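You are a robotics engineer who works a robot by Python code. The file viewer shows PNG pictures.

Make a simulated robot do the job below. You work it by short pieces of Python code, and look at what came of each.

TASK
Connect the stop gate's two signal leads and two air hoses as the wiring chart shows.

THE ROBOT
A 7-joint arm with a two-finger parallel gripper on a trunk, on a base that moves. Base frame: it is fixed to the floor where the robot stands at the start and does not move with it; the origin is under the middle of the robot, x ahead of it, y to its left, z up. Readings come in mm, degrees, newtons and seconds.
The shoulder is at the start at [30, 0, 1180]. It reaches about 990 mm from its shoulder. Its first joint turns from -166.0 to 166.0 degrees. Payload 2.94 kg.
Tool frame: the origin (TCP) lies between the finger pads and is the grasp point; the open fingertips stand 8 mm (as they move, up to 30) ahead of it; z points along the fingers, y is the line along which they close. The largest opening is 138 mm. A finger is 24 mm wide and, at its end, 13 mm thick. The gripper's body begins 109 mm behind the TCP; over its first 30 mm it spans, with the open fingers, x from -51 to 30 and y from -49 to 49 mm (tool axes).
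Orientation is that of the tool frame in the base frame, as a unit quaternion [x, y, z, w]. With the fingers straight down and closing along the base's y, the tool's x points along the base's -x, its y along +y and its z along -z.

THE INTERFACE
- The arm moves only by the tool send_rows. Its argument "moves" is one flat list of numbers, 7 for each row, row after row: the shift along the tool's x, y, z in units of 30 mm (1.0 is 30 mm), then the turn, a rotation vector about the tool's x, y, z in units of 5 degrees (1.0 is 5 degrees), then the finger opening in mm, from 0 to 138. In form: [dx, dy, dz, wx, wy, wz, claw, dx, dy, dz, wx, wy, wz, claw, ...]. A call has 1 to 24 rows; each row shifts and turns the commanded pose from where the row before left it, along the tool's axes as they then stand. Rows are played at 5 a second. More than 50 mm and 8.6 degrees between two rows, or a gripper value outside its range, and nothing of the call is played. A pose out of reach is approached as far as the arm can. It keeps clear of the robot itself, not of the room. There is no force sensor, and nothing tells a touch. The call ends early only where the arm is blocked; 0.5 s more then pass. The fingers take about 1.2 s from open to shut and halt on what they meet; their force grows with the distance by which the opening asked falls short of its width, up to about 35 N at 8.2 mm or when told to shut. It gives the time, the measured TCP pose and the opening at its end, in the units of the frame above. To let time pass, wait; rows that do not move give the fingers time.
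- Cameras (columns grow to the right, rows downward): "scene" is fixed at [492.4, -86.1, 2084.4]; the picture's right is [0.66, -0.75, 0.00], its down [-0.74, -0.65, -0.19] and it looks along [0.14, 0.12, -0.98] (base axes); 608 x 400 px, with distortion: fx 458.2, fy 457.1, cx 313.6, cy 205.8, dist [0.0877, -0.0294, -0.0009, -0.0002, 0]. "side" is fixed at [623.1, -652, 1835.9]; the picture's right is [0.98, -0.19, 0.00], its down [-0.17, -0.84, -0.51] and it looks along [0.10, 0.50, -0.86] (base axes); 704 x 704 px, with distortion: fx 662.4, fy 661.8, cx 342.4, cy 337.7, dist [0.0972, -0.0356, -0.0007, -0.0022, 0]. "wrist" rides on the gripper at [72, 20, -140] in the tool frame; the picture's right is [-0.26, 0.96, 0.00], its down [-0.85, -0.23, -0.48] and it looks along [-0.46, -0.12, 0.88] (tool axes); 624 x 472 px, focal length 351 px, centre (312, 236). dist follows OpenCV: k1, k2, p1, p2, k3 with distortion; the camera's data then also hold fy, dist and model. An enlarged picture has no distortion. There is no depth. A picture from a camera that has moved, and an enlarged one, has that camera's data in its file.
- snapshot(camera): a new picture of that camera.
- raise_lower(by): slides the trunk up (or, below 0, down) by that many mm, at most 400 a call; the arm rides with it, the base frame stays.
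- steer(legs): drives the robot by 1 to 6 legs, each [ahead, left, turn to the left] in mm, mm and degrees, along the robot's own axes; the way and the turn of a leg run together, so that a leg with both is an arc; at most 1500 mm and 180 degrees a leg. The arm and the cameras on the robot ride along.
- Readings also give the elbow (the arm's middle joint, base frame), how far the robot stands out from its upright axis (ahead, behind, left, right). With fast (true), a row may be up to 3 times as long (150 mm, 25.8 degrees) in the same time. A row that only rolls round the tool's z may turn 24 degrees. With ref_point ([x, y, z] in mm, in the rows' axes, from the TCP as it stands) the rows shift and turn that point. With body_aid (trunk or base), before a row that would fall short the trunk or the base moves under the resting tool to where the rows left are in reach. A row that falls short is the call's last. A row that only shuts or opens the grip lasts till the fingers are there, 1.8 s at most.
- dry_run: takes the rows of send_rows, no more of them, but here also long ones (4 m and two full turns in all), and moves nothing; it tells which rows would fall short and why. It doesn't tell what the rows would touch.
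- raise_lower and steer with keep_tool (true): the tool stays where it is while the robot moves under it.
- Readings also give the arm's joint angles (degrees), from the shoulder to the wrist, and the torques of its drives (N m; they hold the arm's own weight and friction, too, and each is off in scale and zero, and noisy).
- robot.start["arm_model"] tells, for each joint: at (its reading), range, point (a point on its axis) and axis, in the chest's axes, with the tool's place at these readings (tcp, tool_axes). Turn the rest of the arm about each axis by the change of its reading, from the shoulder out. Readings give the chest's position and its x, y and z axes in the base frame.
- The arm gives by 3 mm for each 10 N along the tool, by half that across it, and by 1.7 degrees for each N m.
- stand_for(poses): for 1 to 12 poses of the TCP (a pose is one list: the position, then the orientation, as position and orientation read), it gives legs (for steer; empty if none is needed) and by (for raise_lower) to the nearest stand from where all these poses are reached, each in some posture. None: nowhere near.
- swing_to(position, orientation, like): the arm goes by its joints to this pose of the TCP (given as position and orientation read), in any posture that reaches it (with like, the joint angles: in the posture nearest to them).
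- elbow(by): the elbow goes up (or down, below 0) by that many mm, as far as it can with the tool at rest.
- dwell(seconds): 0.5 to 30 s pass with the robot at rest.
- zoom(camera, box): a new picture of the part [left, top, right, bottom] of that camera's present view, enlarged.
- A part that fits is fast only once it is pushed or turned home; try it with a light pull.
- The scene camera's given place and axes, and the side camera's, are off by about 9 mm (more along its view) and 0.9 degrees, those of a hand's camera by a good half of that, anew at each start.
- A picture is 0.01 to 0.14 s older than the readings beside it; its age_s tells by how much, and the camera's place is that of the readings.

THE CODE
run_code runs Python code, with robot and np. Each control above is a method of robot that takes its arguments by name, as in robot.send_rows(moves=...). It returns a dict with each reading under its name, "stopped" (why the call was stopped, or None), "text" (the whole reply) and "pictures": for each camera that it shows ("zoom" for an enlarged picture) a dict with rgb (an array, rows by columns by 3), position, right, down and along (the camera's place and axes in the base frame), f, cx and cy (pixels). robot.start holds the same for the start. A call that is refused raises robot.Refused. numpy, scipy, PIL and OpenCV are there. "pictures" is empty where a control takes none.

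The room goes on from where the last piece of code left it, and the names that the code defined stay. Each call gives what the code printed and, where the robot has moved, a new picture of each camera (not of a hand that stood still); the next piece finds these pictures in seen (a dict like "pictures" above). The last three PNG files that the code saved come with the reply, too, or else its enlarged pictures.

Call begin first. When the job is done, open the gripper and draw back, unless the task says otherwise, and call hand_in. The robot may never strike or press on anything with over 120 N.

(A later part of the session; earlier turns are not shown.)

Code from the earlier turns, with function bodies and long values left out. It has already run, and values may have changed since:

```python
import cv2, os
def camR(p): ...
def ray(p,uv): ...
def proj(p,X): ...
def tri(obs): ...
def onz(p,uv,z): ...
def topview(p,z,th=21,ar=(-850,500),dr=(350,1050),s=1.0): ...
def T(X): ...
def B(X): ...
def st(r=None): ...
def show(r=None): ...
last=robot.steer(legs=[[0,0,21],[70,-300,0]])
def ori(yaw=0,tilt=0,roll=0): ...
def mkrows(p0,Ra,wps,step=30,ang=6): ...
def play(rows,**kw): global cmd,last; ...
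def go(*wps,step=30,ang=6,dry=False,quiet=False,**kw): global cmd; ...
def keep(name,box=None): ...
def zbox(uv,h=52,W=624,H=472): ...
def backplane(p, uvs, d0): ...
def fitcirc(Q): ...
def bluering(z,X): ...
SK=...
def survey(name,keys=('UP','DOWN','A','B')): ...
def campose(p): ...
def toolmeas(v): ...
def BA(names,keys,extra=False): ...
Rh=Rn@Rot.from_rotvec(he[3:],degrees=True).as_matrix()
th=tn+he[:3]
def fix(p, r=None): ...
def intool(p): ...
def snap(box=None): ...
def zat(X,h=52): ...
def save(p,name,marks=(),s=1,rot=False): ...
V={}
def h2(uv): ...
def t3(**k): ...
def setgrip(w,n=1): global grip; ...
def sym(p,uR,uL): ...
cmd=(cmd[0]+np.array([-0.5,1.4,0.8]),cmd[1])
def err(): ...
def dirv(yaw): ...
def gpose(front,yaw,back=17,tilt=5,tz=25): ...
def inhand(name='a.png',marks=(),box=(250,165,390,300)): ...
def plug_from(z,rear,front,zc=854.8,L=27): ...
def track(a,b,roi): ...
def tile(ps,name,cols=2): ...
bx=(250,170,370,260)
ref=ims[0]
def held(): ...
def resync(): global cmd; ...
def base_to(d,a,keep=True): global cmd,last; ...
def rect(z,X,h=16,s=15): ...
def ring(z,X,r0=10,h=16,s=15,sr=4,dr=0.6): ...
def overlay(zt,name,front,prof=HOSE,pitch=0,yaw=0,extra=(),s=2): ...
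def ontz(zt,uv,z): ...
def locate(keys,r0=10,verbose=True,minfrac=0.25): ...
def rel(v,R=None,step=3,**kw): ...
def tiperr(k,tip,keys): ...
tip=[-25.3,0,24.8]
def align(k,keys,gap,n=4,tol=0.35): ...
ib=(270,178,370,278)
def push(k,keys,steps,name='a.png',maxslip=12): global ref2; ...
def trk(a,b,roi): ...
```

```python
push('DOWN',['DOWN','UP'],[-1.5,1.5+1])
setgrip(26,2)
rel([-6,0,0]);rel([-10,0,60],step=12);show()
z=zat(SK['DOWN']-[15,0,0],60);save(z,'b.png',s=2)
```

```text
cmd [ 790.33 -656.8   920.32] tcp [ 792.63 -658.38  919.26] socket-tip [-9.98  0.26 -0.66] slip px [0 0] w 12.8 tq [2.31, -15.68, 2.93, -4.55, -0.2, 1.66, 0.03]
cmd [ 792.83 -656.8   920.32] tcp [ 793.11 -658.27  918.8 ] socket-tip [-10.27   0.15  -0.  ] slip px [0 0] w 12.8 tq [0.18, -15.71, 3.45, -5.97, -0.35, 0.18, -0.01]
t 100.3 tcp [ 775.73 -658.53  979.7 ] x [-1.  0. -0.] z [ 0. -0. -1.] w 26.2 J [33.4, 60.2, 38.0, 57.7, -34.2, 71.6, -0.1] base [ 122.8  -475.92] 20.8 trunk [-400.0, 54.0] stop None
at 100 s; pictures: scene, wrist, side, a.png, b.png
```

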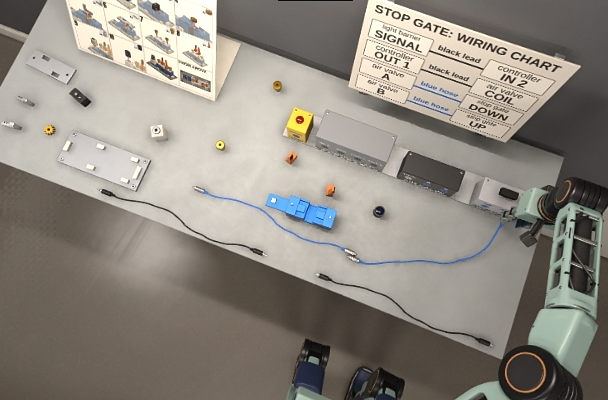

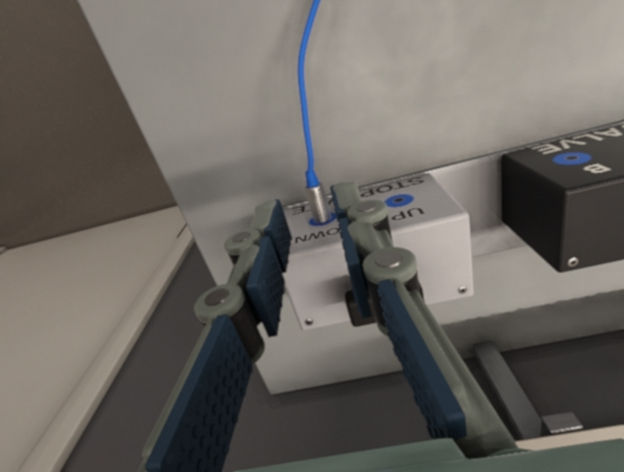

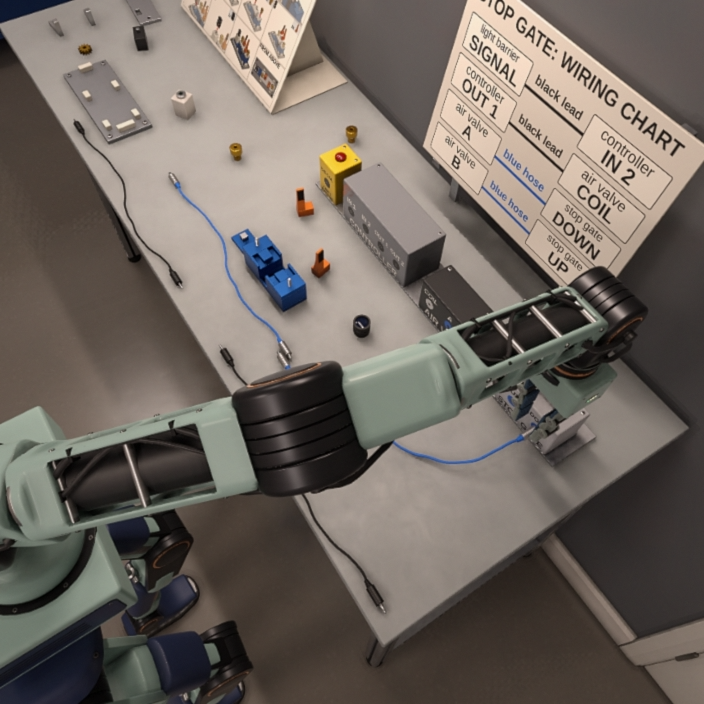

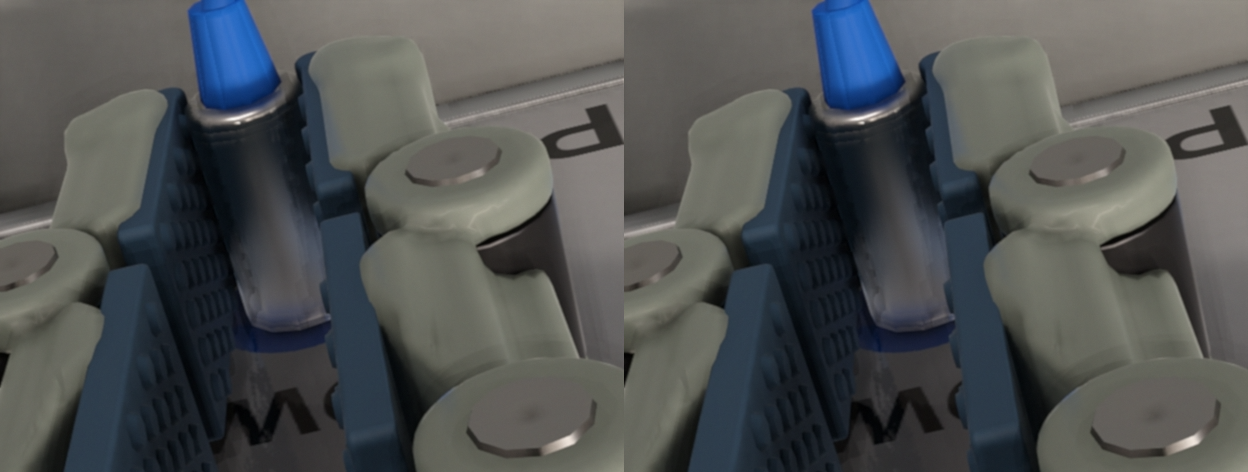

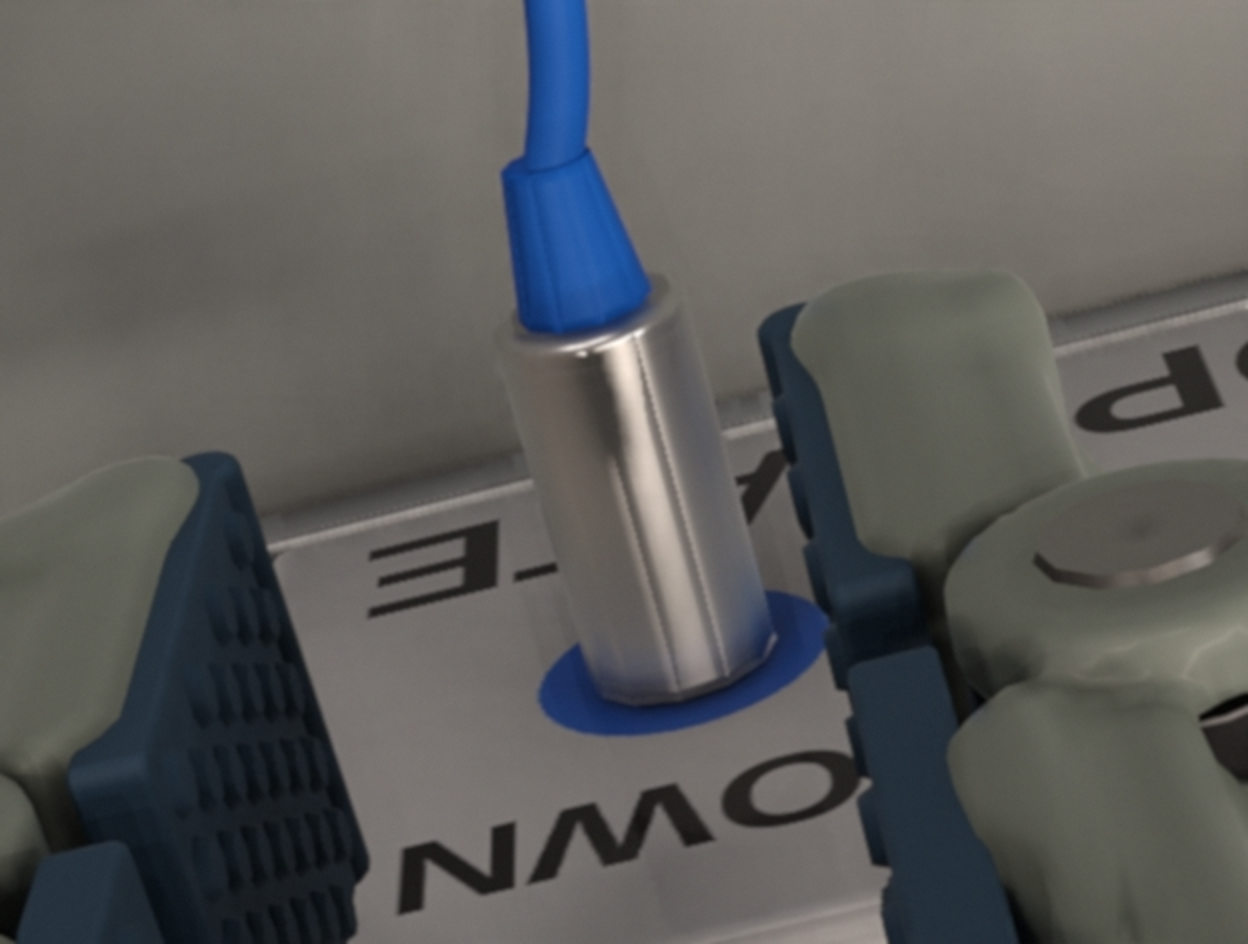

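```python
setgrip(40)
go(([700,-560,1000],ori(20,0)),([560,-340,960],ori(90,0)))
V['q']=zat([555,-320,855],80);save(V['q'],'a.png',s=2)
```

```text
t 104.7 tcp [ 558.65 -341.7   959.8 ] x [ 0. -1. -0.] z [-0.  0. -1.] w 39.9 J [29.0, 42.5, 60.3, 116.4, -48.8, 51.1, -31.3] base [ 122.77 -476.01] 20.8 trunk [-400.0, 54.0] stop None
at 105 s; pictures: scene, wrist, side, a.png
```

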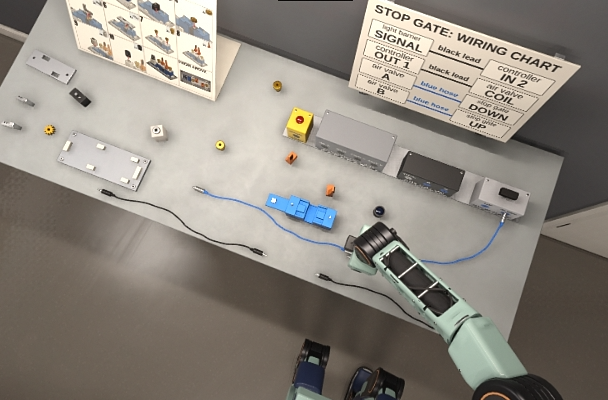

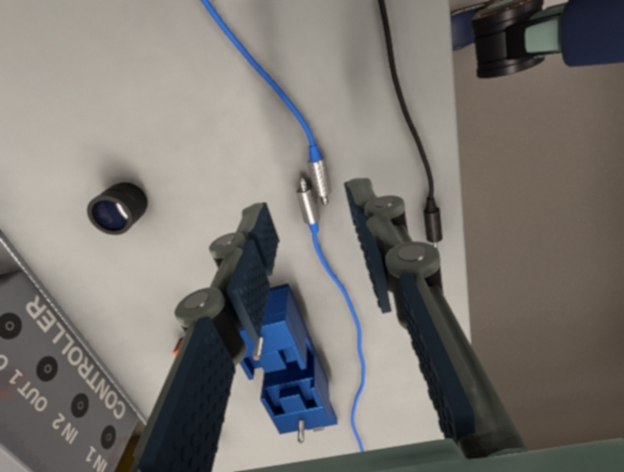

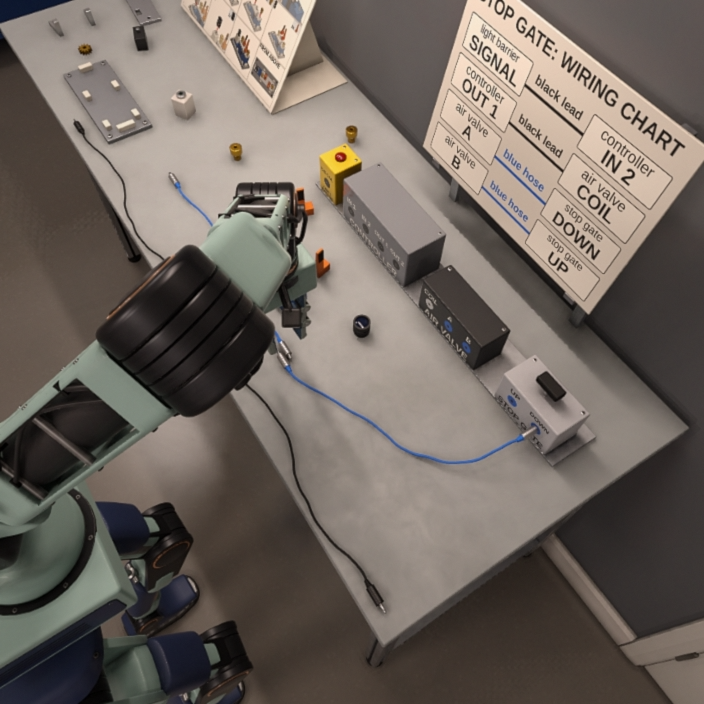

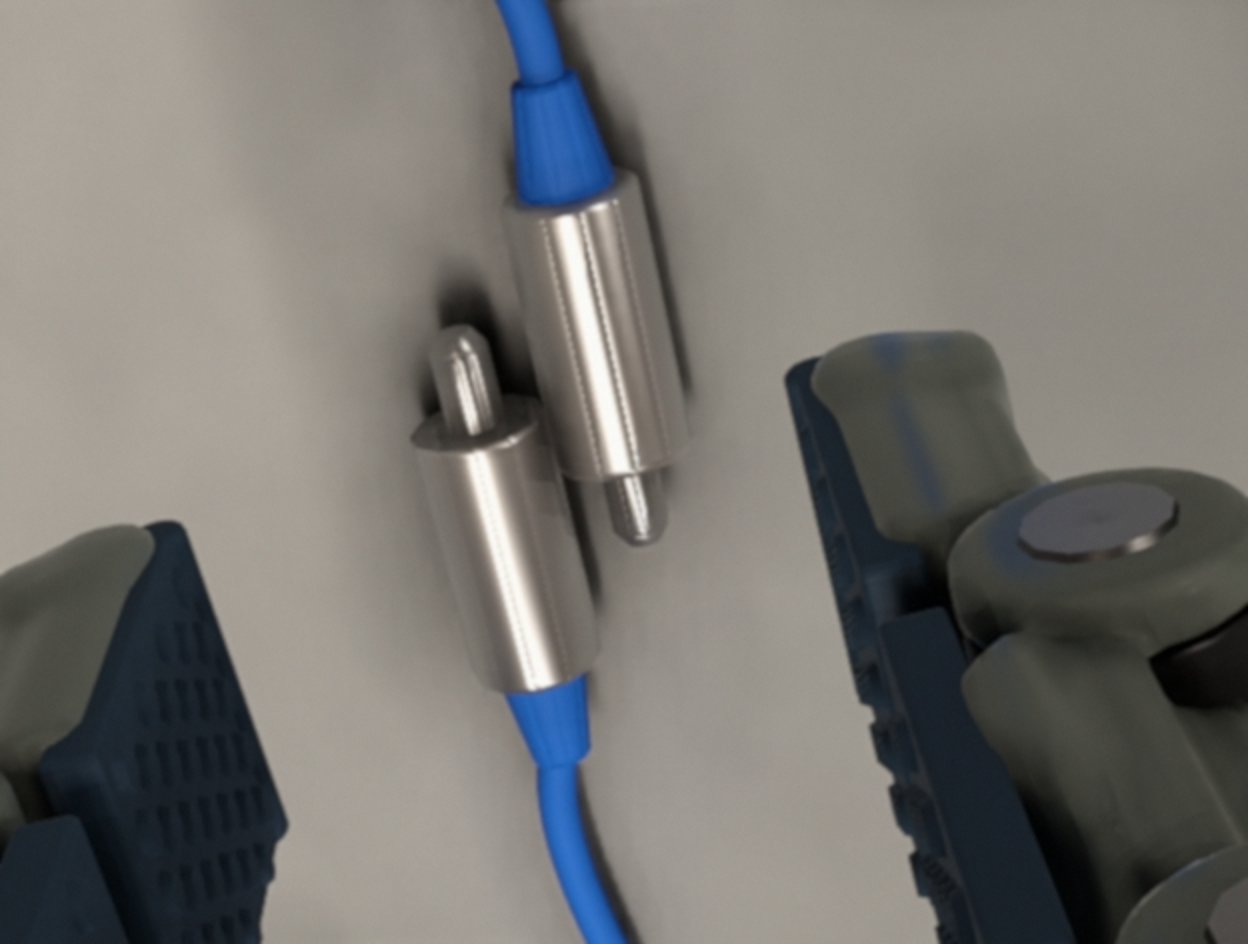

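```python
z=V['q']
fL2,yL2=plug_from(z,(569,190),(628,450))
fR1,yR1=plug_from(z,(538,660),(477,423))
print('L2 pin tip',onz(z,h2((641,530)),854.8),'R1 pin tip',onz(z,h2((457,340)),854.8))
def down_to(gp,gR,ztouch=879.6):
    # descend, then correct the height from the readings
    go((gp+[0,0,14],gR),(gp+[0,0,2],gR),step=7,quiet=True)
    zs=[]
    e=err()
    go((cmd[0]+[0,0,np.clip(ztouch-(cmd[0][2]+e[2]),-4,0)],gR),step=2,quiet=True);err()
    print('z',snap()['tool'][0],last['joint torques'])
gp,gR=gpose(fR1,yR1,back=27,tilt=0);gR=ori(yR1+180,0);print(gp)
setgrip(26)
go((gp+[0,0,30],gR))
down_to(gp,gR)
save(snap((240,130,400,290)),'a.png',s=2)
```

```text
rear [ 553.35 -347.81  854.8 ] front [ 554.16 -322.06  854.8 ] len 25.8 yaw 88.2
rear [ 568.01 -302.85  854.8 ] front [ 567.29 -328.35  854.8 ] len 25.5 yaw -91.6
L2 pin tip [ 554.91 -313.76  854.8 ] R1 pin tip [ 566.93 -336.72  854.8 ]
[ 568.06 -301.36  879.8 ]
t 106.3 tcp [ 566.73 -303.35  909.  ] x [-0.03 -1.   -0.  ] z [-0.01  0.   -1.  ] w 25.9 J [18.7, 49.4, 53.4, 112.3, -54.4, 48.3, -22.7] base [ 122.8  -475.92] 20.8 trunk [-400.0, 54.0] stop None
meas-cmd [ 0.   -1.02 -1.51] [0.14 0.25 0.07]
meas-cmd [-0.09 -1.12 -0.64] [0.18 0.18 0.02]
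z [ 567.96 -302.48  880.48] [-0.22, -10.53, 5.65, -2.98, 0.02, -0.06, 0.02]
at 108 s; pictures: scene, wrist, side, a.png
```

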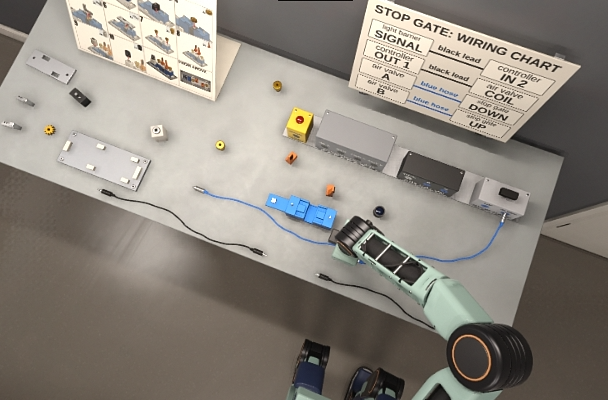

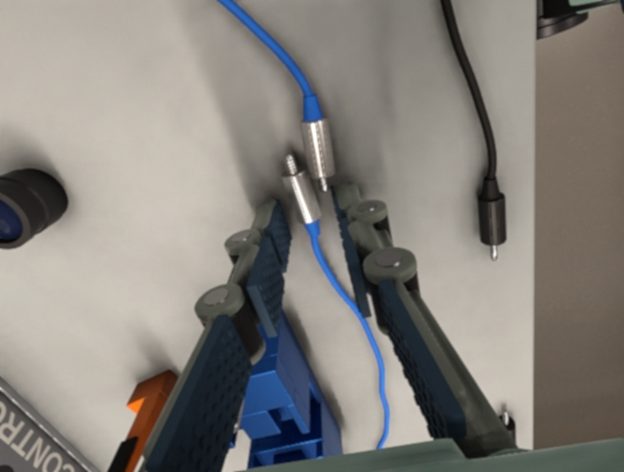

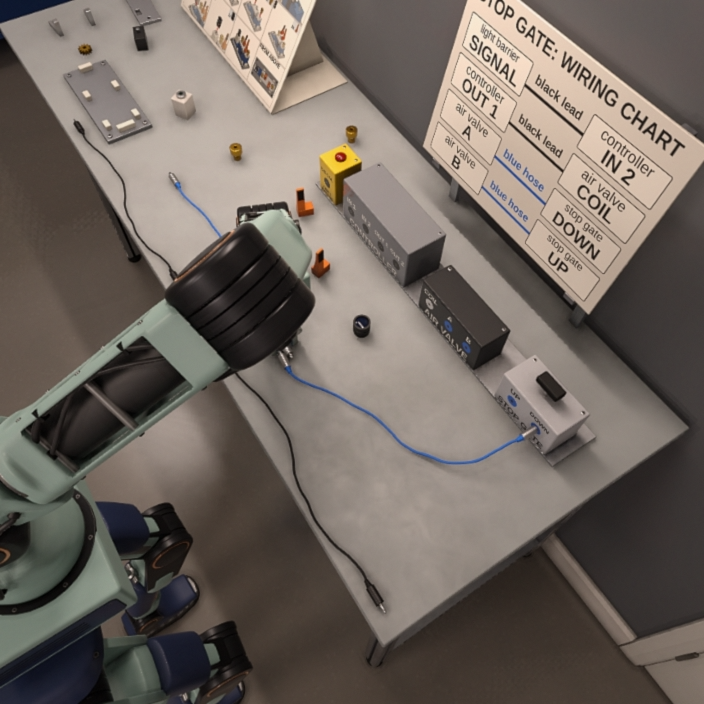

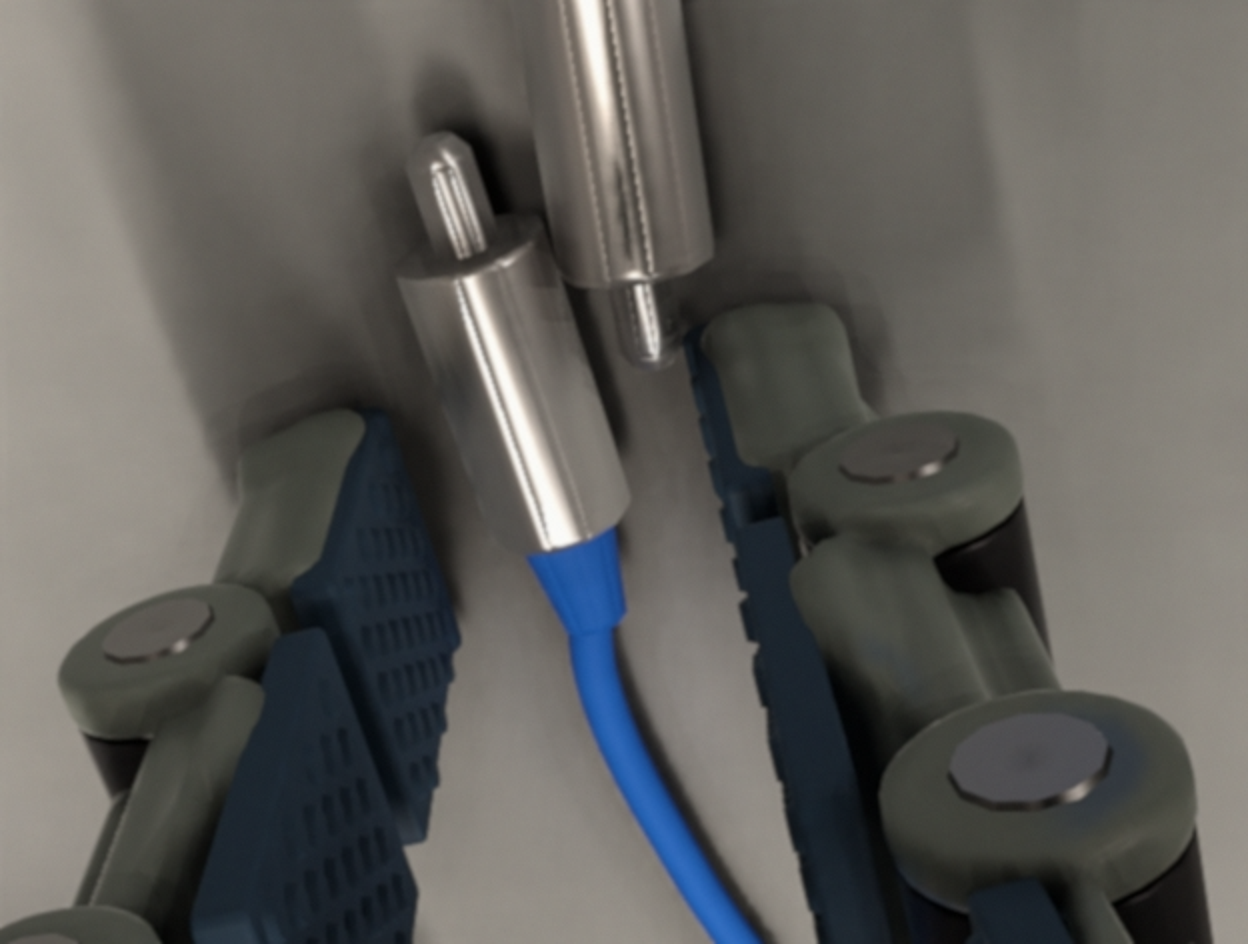

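```python
rel([0,4,0.3]);print(setgrip(10,3))
rel([0,0,2]);rel([4,30,0],step=6);rel([0,0,-2]);print(setgrip(26,2))
rel([0,0,40],step=12)
go(([555,-340,925],ori(90,0)))
V['q']=zat([556,-320,855],80);save(V['q'],'a.png',s=2)
```

```text
12.8
26.5
t 115.4 tcp [ 554.08 -340.48  925.  ] x [ 0. -1.  0.] z [ 0.  0. -1.] w 26.5 J [25.9, 45.2, 56.1, 117.7, -53.3, 47.3, -27.5] base [ 122.8  -475.92] 20.8 trunk [-400.0, 54.0] stop None
at 115 s; pictures: scene, wrist, side, a.png
```

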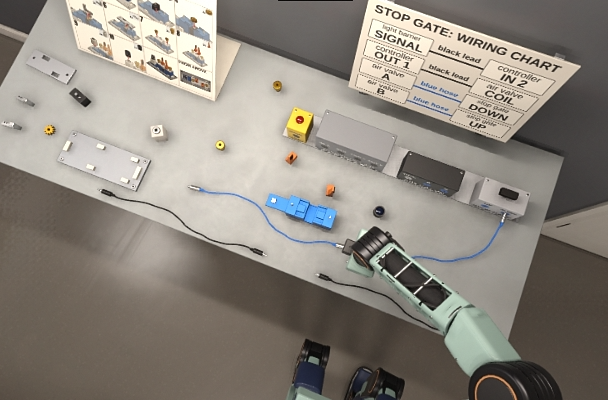

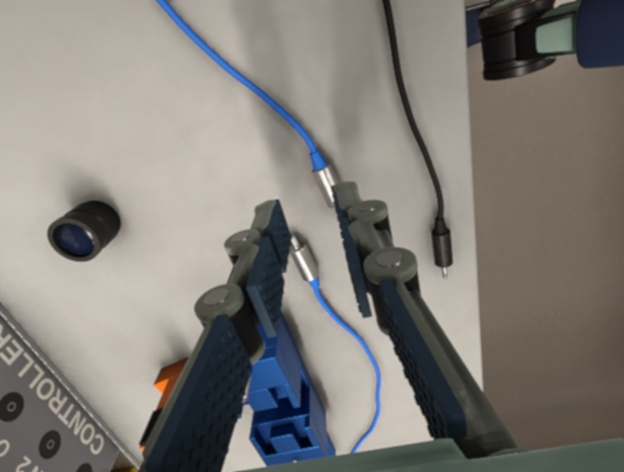

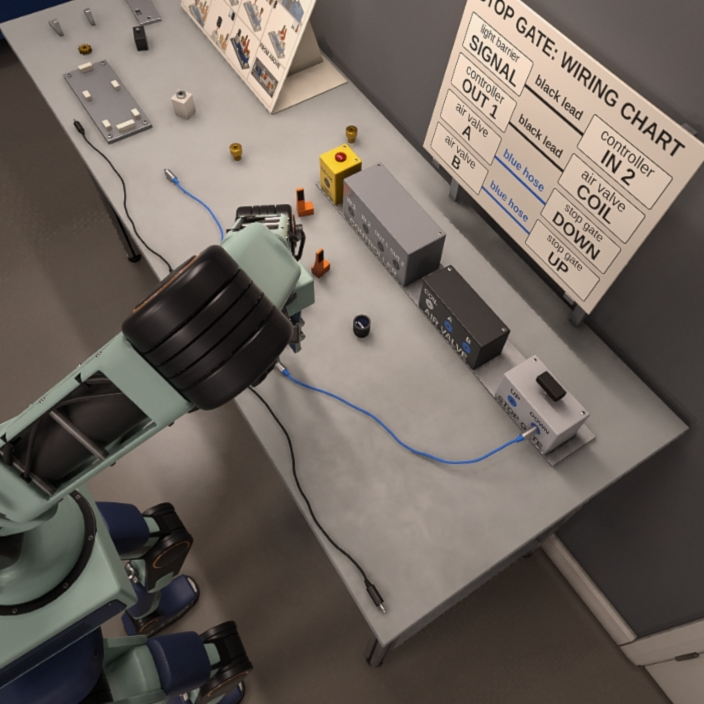

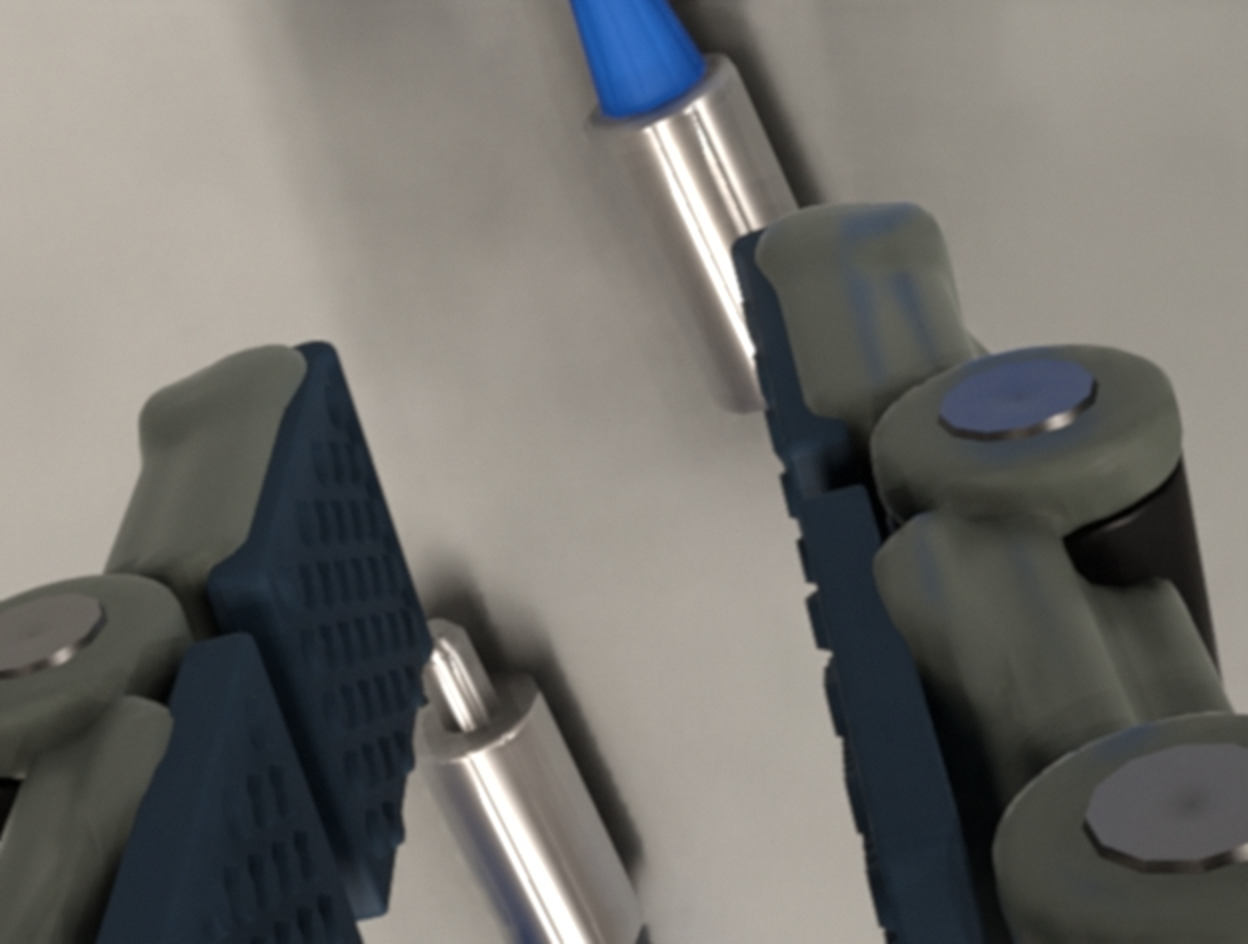

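```python
fr,yw=plug_from(V['q'],(655,96),(778,370))
gp,gR=gpose(fr,yw,tilt=0)
setgrip(32)
go((gp+[0,0,22],gR))
V['q']=snap((250,150,380,270));save(V['q'],'a.png',s=2)
```

```text
rear [ 545.72 -350.82  854.8 ] front [ 541.52 -325.7   854.8 ] len 25.5 yaw 99.5
t 116.8 tcp [ 542.18 -344.16  901.7 ] x [ 0.16 -0.99  0.  ] z [ 0.  0. -1.] w 32.4 J [25.5, 47.2, 54.6, 120.0, -58.0, 45.0, -32.7] base [ 122.8  -475.92] 20.8 trunk [-400.0, 54.0] stop None
at 117 s; pictures: scene, wrist, side, a.png
```

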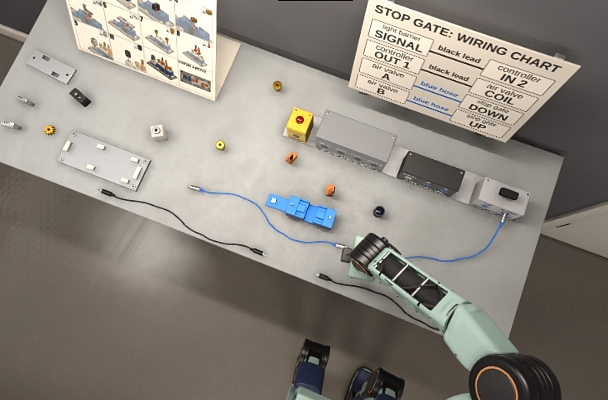

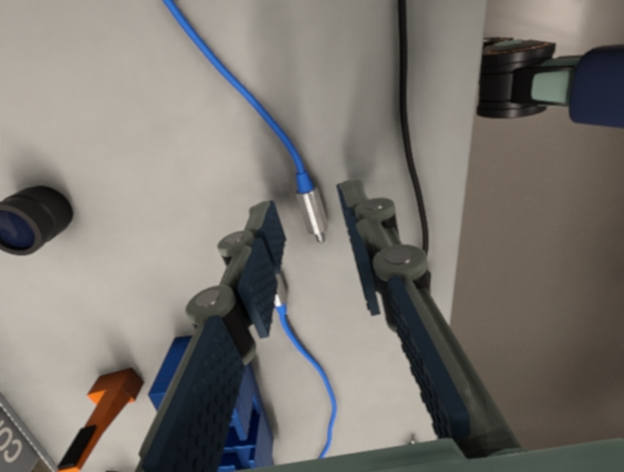

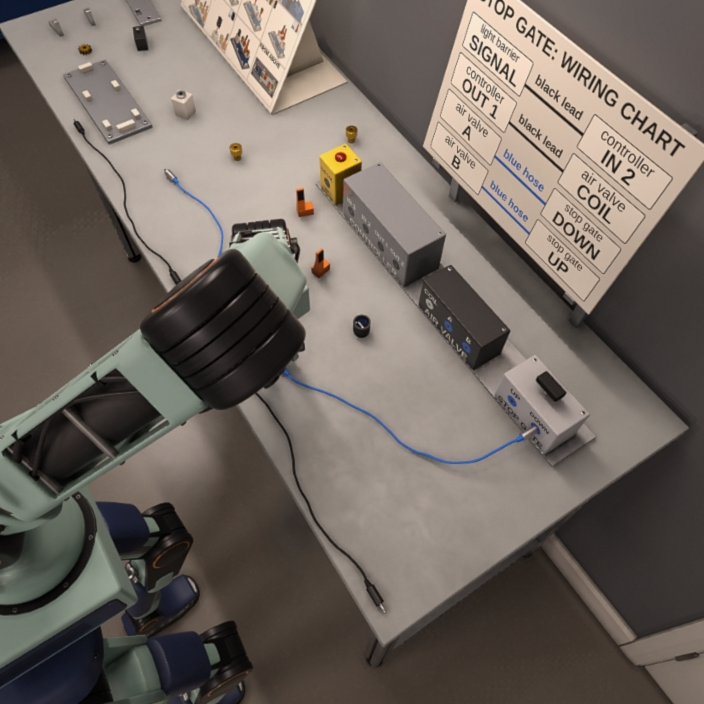

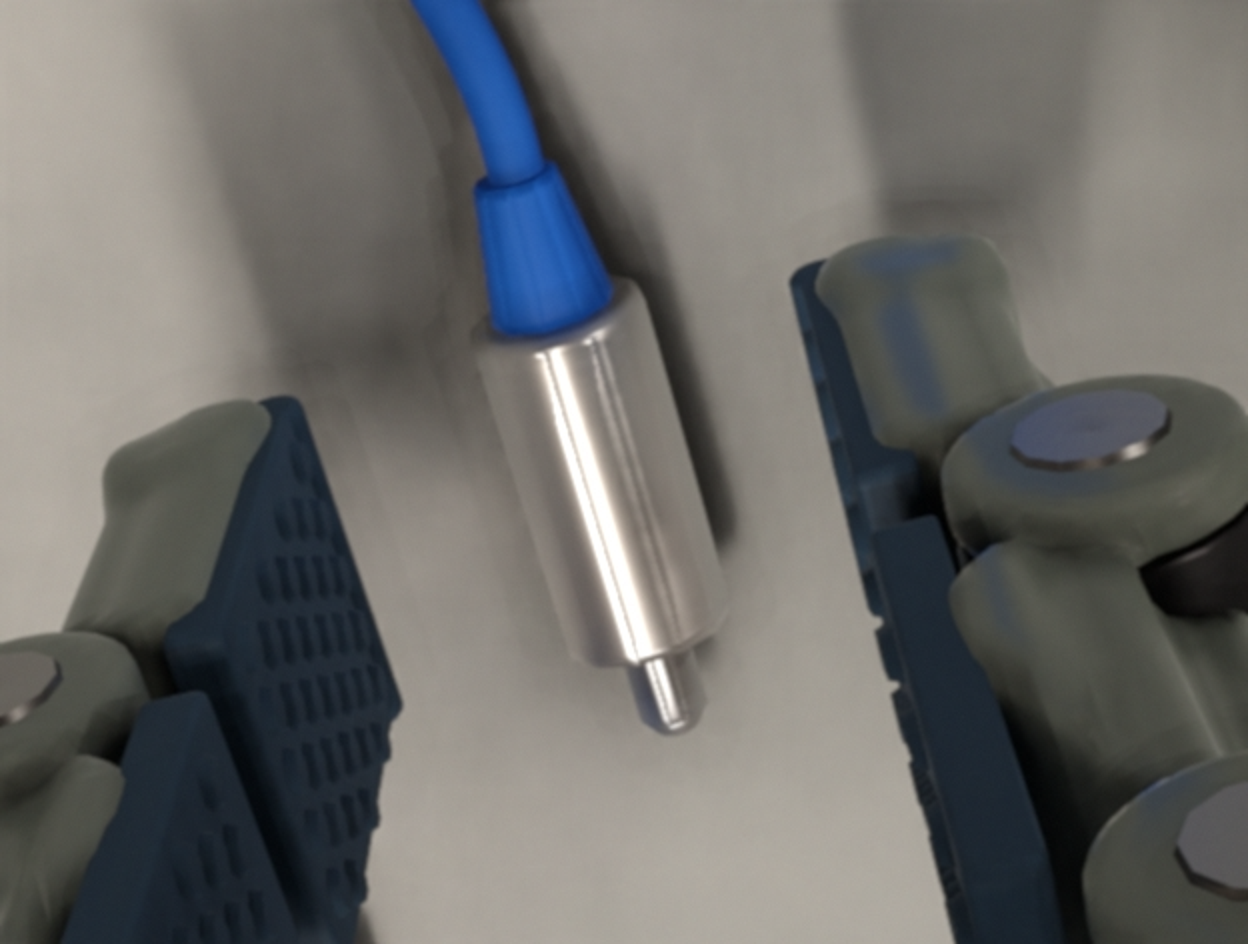

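```python
def pick(z,rear,front,w=9,back=17,zc=854.8,ztouch=879.2):
    global ref
    fr,yw=plug_from(z,rear,front,zc)
    gp,gR=gpose(fr,yw,tilt=0,back=back);off=cmd[0]-z['tool'][0];gp=gp+[off[0],off[1],0];gp[2]=879.8
    down_to(gp,gR,ztouch)
    a=snap(bx)
    print(setgrip(w,4));b=snap(bx);print('tool',b['tool'][0])
    rel([0,0,6],step=3);rel([0,0,12],step=6);ref=snap(bx);print('w',last['gripper_width'],'slip',trk(b,ref,(215,40,350,200)))
    tile([a,b,ref],'a.png')
pick(V['q'],(555,312),(649,622))
V['h']=intool(snap((262,170,362,275)));overlay(V['h'],'b.png',[-16.8,0,24.5])
```

```text
rear [ 544.44 -350.74  854.8 ] front [ 539.91 -325.33  854.8 ] len 25.8 yaw 100.1
meas-cmd [ 2.23 -2.26 -0.31] [-0.08  0.03 -0.34]
meas-cmd [ 1.31 -1.11  0.18] [-0.02 -0.04 -0.29]
z [ 545.84 -341.88  879.69] [-0.48, -9.41, 5.58, -2.65, 0.25, -0.11, -0.04]
12.8
tool [ 546.01 -342.95  878.72]
w 12.8 slip [0 0]
at 121 s; pictures: scene, wrist, side, a.png, b.png
```

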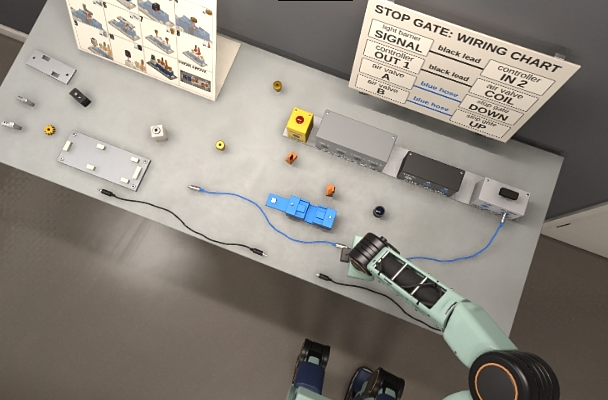

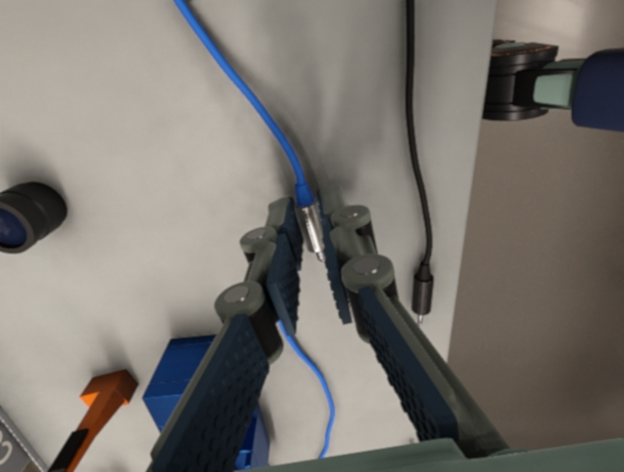

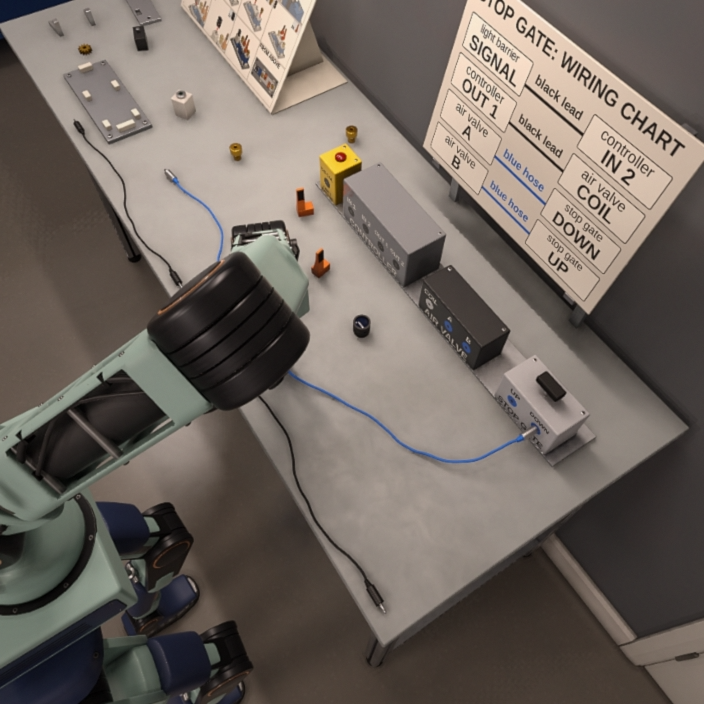

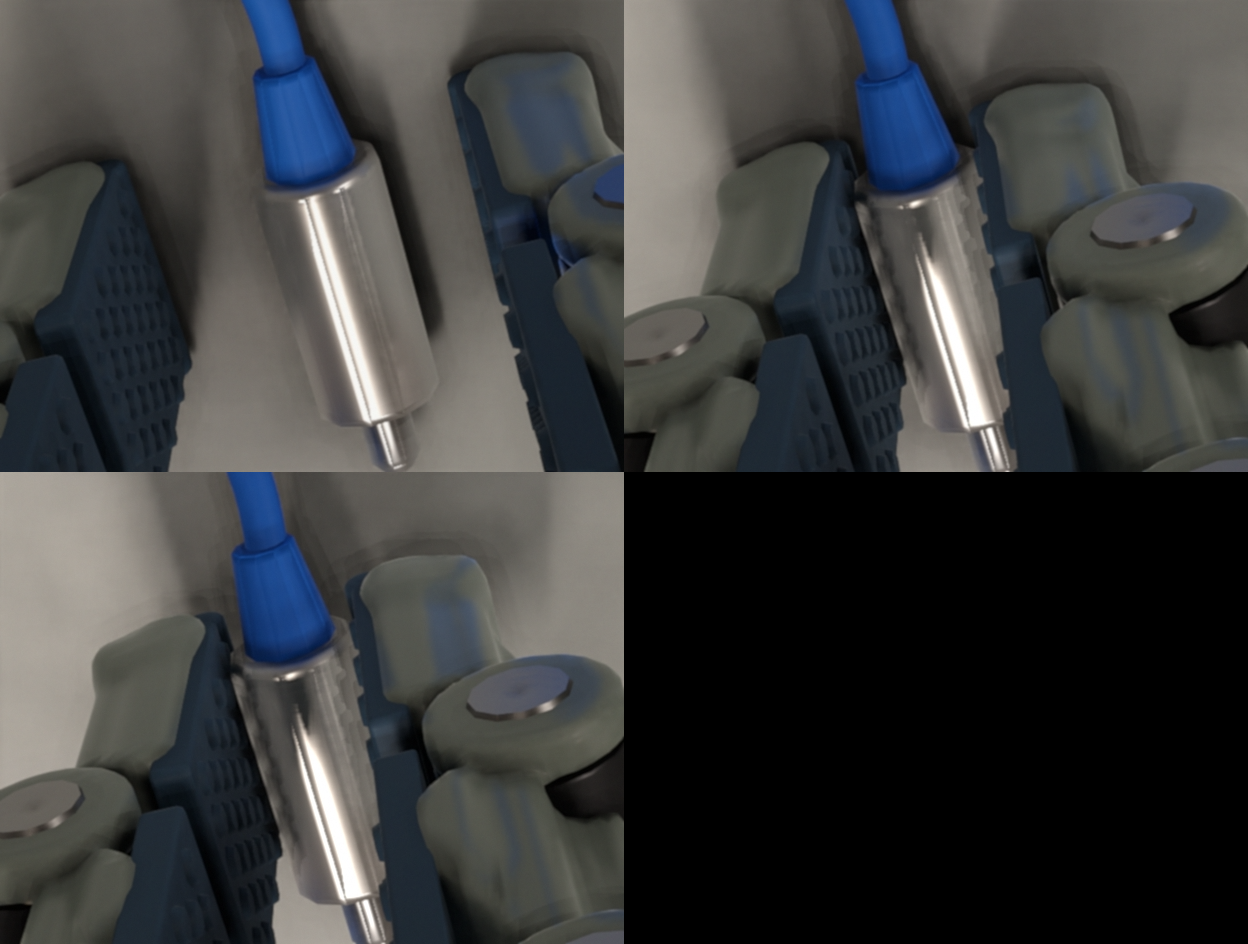

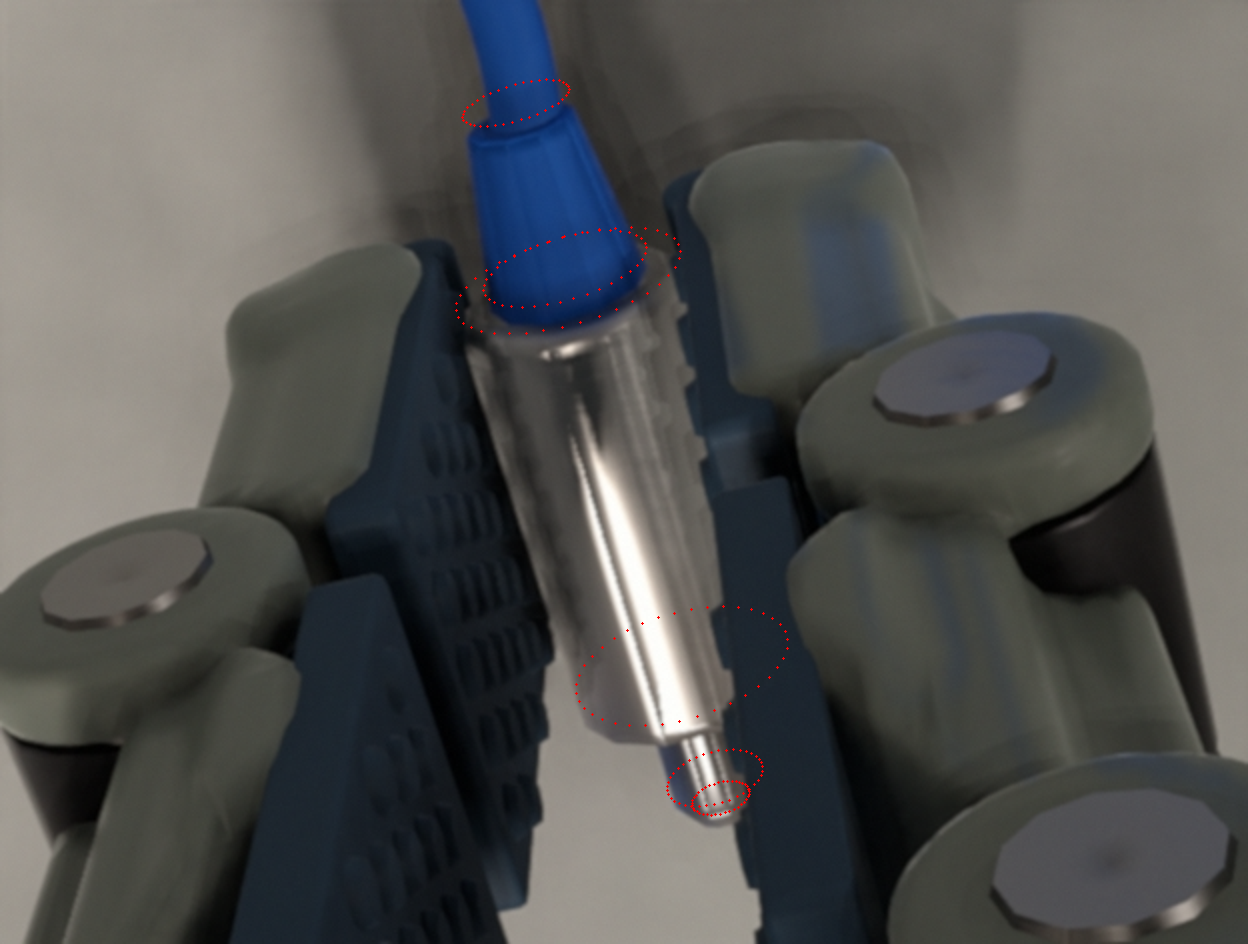

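```python
def held():
    z=snap(bx);d=trk(ref,z,(215,40,350,200));print('w',last['gripper_width'],'boot shift px',d);return d
go(([550,-360,920],ori(92,0)),([615,-420,920],ori(55,0)),([680,-445,920],ori(15,0)),([745,-442.4,919],ori(0.1,0)),step=12,ang=5);held()
tip=[-26.5,0,24.3]
e,_=tiperr('A',tip,['A','B'])
```

```text
t 127.3 tcp [ 744.72 -444.08  918.  ] x [-1. -0.  0.] z [-0.  0. -1.] w 12.8 J [18.2, 56.2, 36.0, 77.9, -35.3, 57.2, 24.6] base [ 122.8  -475.92] 20.8 trunk [-400.0, 54.0] stop None
w 12.8 boot shift px [-2  1]
   A [ 0.   -1.71 -1.1 ] 10.245 0.022 0.5
   B [ 0.   -0.16 -3.02] 9.646 0.216 0.22
tcp [ 745.63 -443.09  918.74] cmd [ 745.  -442.4  919. ] socket-tip [35.52  0.51 -0.17]
at 127 s; pictures: scene, wrist, side, 327_zoom.png, 329_zoom.png, 330_zoom.png
```

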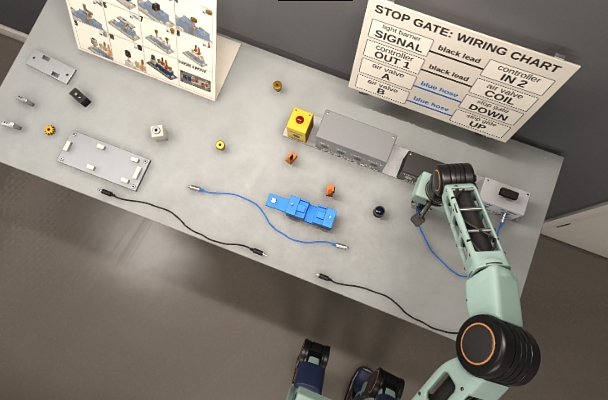

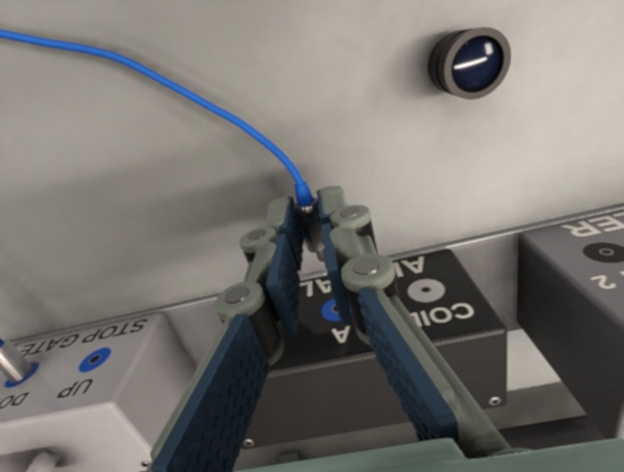

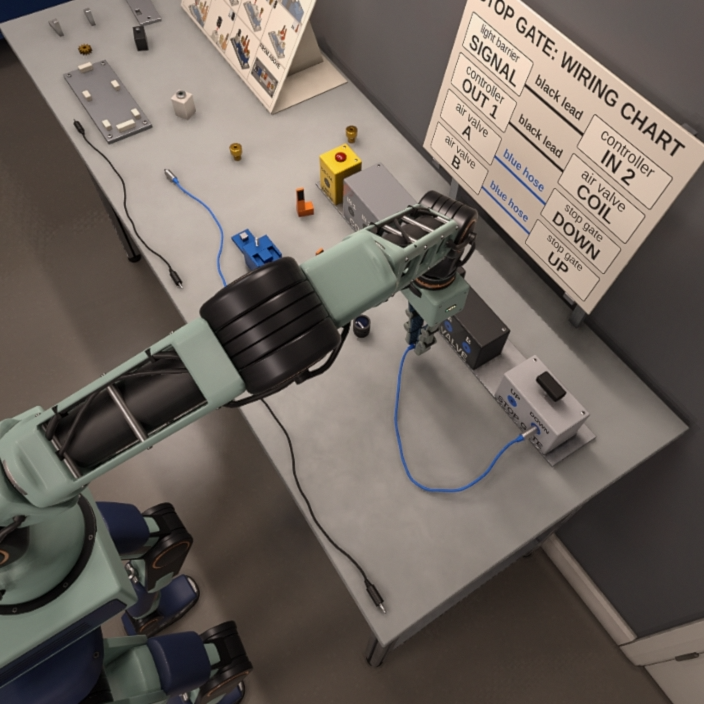

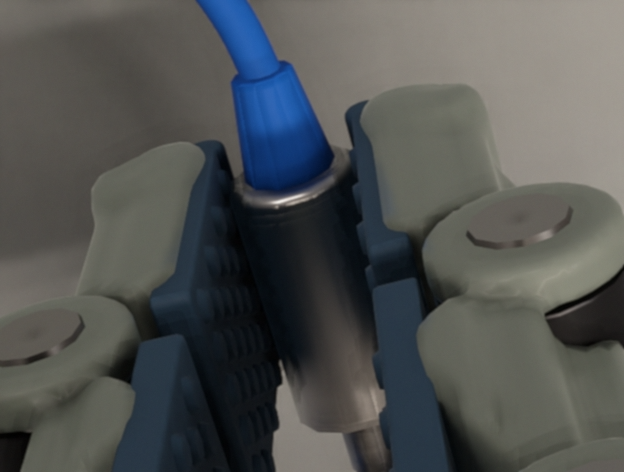

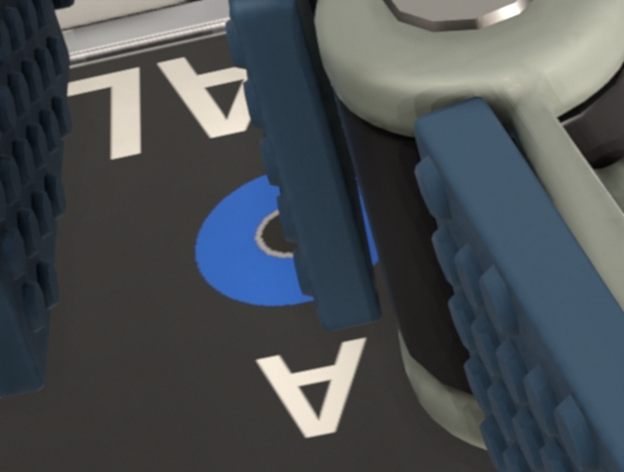

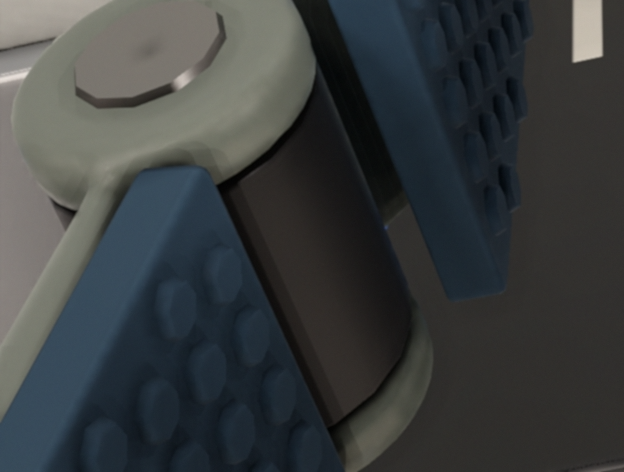

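```python
SK['COIL']=np.array([807.5,-393.5,894.25])
pt,Rt=locate(['A','UP'])
def refit(k,pt,Rt):
    z=zat(SK[k]);Rc=Rt@Rh;z.update(position=pt+Rt@th,right=Rc[:,0],down=Rc[:,1],along=Rc[:,2]);r=ring(z,SK[k]);print(k,r);return r[0]
X=refit('COIL',pt,Rt);SK['COIL'][1]=X[1]
keys=['A','UP','COIL']
e,_=tiperr('A',tip,keys)
rel(e-[10,0,0],step=8)
e,s_=align('A',keys,2,n=2,tol=0.5)
z=intool(snap((275,200,365,290)));overlay(z,'a.png',[-18.0,0,24.3],extra=[(s_,10),(s_,3.4)])
```

```text
A [ 0.   -1.71 -1.1 ] 10.246 0.02 0.49
   UP [ 0.   -2.4  -1.21] 10.041 0.046 0.98
COIL (array([ 807.5 , -390.31,  894.29]), np.float64(10.246819413700694), np.float64(0.03606539470022452), np.float64(0.9666666666666667))
   A [ 0.   -1.71 -1.1 ] 10.245 0.021 0.5
   UP [ 0.   -2.41 -1.22] 10.04 0.044 0.96
   COIL [ 0.   -1.42 -1.01] 10.286 0.033 0.94
tcp [ 745.56 -443.09  918.83] cmd [ 745.  -442.4  919. ] socket-tip [35.6   0.51 -0.26]
   A [ 0.   -0.46 -0.75] 10.281 0.022 0.51
   UP [ 0.   -2.41 -1.08] 10.114 0.054 1.0
   COIL [ 0.    0.18 -0.58] 10.345 0.033 0.96
tcp [ 770.81 -441.88  918.52] cmd [ 770.6  -441.89  918.74] socket-tip [10.34 -0.73  0.05]
   A [ 0.   -0.23  1.36] 10.054 0.02 0.4
   UP [0.   0.82 1.46] 9.916 0.064 1.0
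   COIL [ 0.   -0.36  1.36] 10.179 0.04 0.97
tcp [ 779.02 -443.79  917.58] cmd [ 778.11 -442.55  918.78] socket-tip [2.09 1.21 0.94]
   A [ 0.    0.2  -0.63] 10.142 0.02 0.42
   UP [ 0.   -0.48 -0.71] 10.031 0.06 0.99
   COIL [ 0.    0.52 -0.57] 10.256 0.035 0.94
tcp [ 778.7  -442.51  918.44] cmd [ 778.19 -441.46  919.63] socket-tip [ 2.38 -0.03  0.05]
at 130 s; pictures: scene, wrist, side, a.png
```

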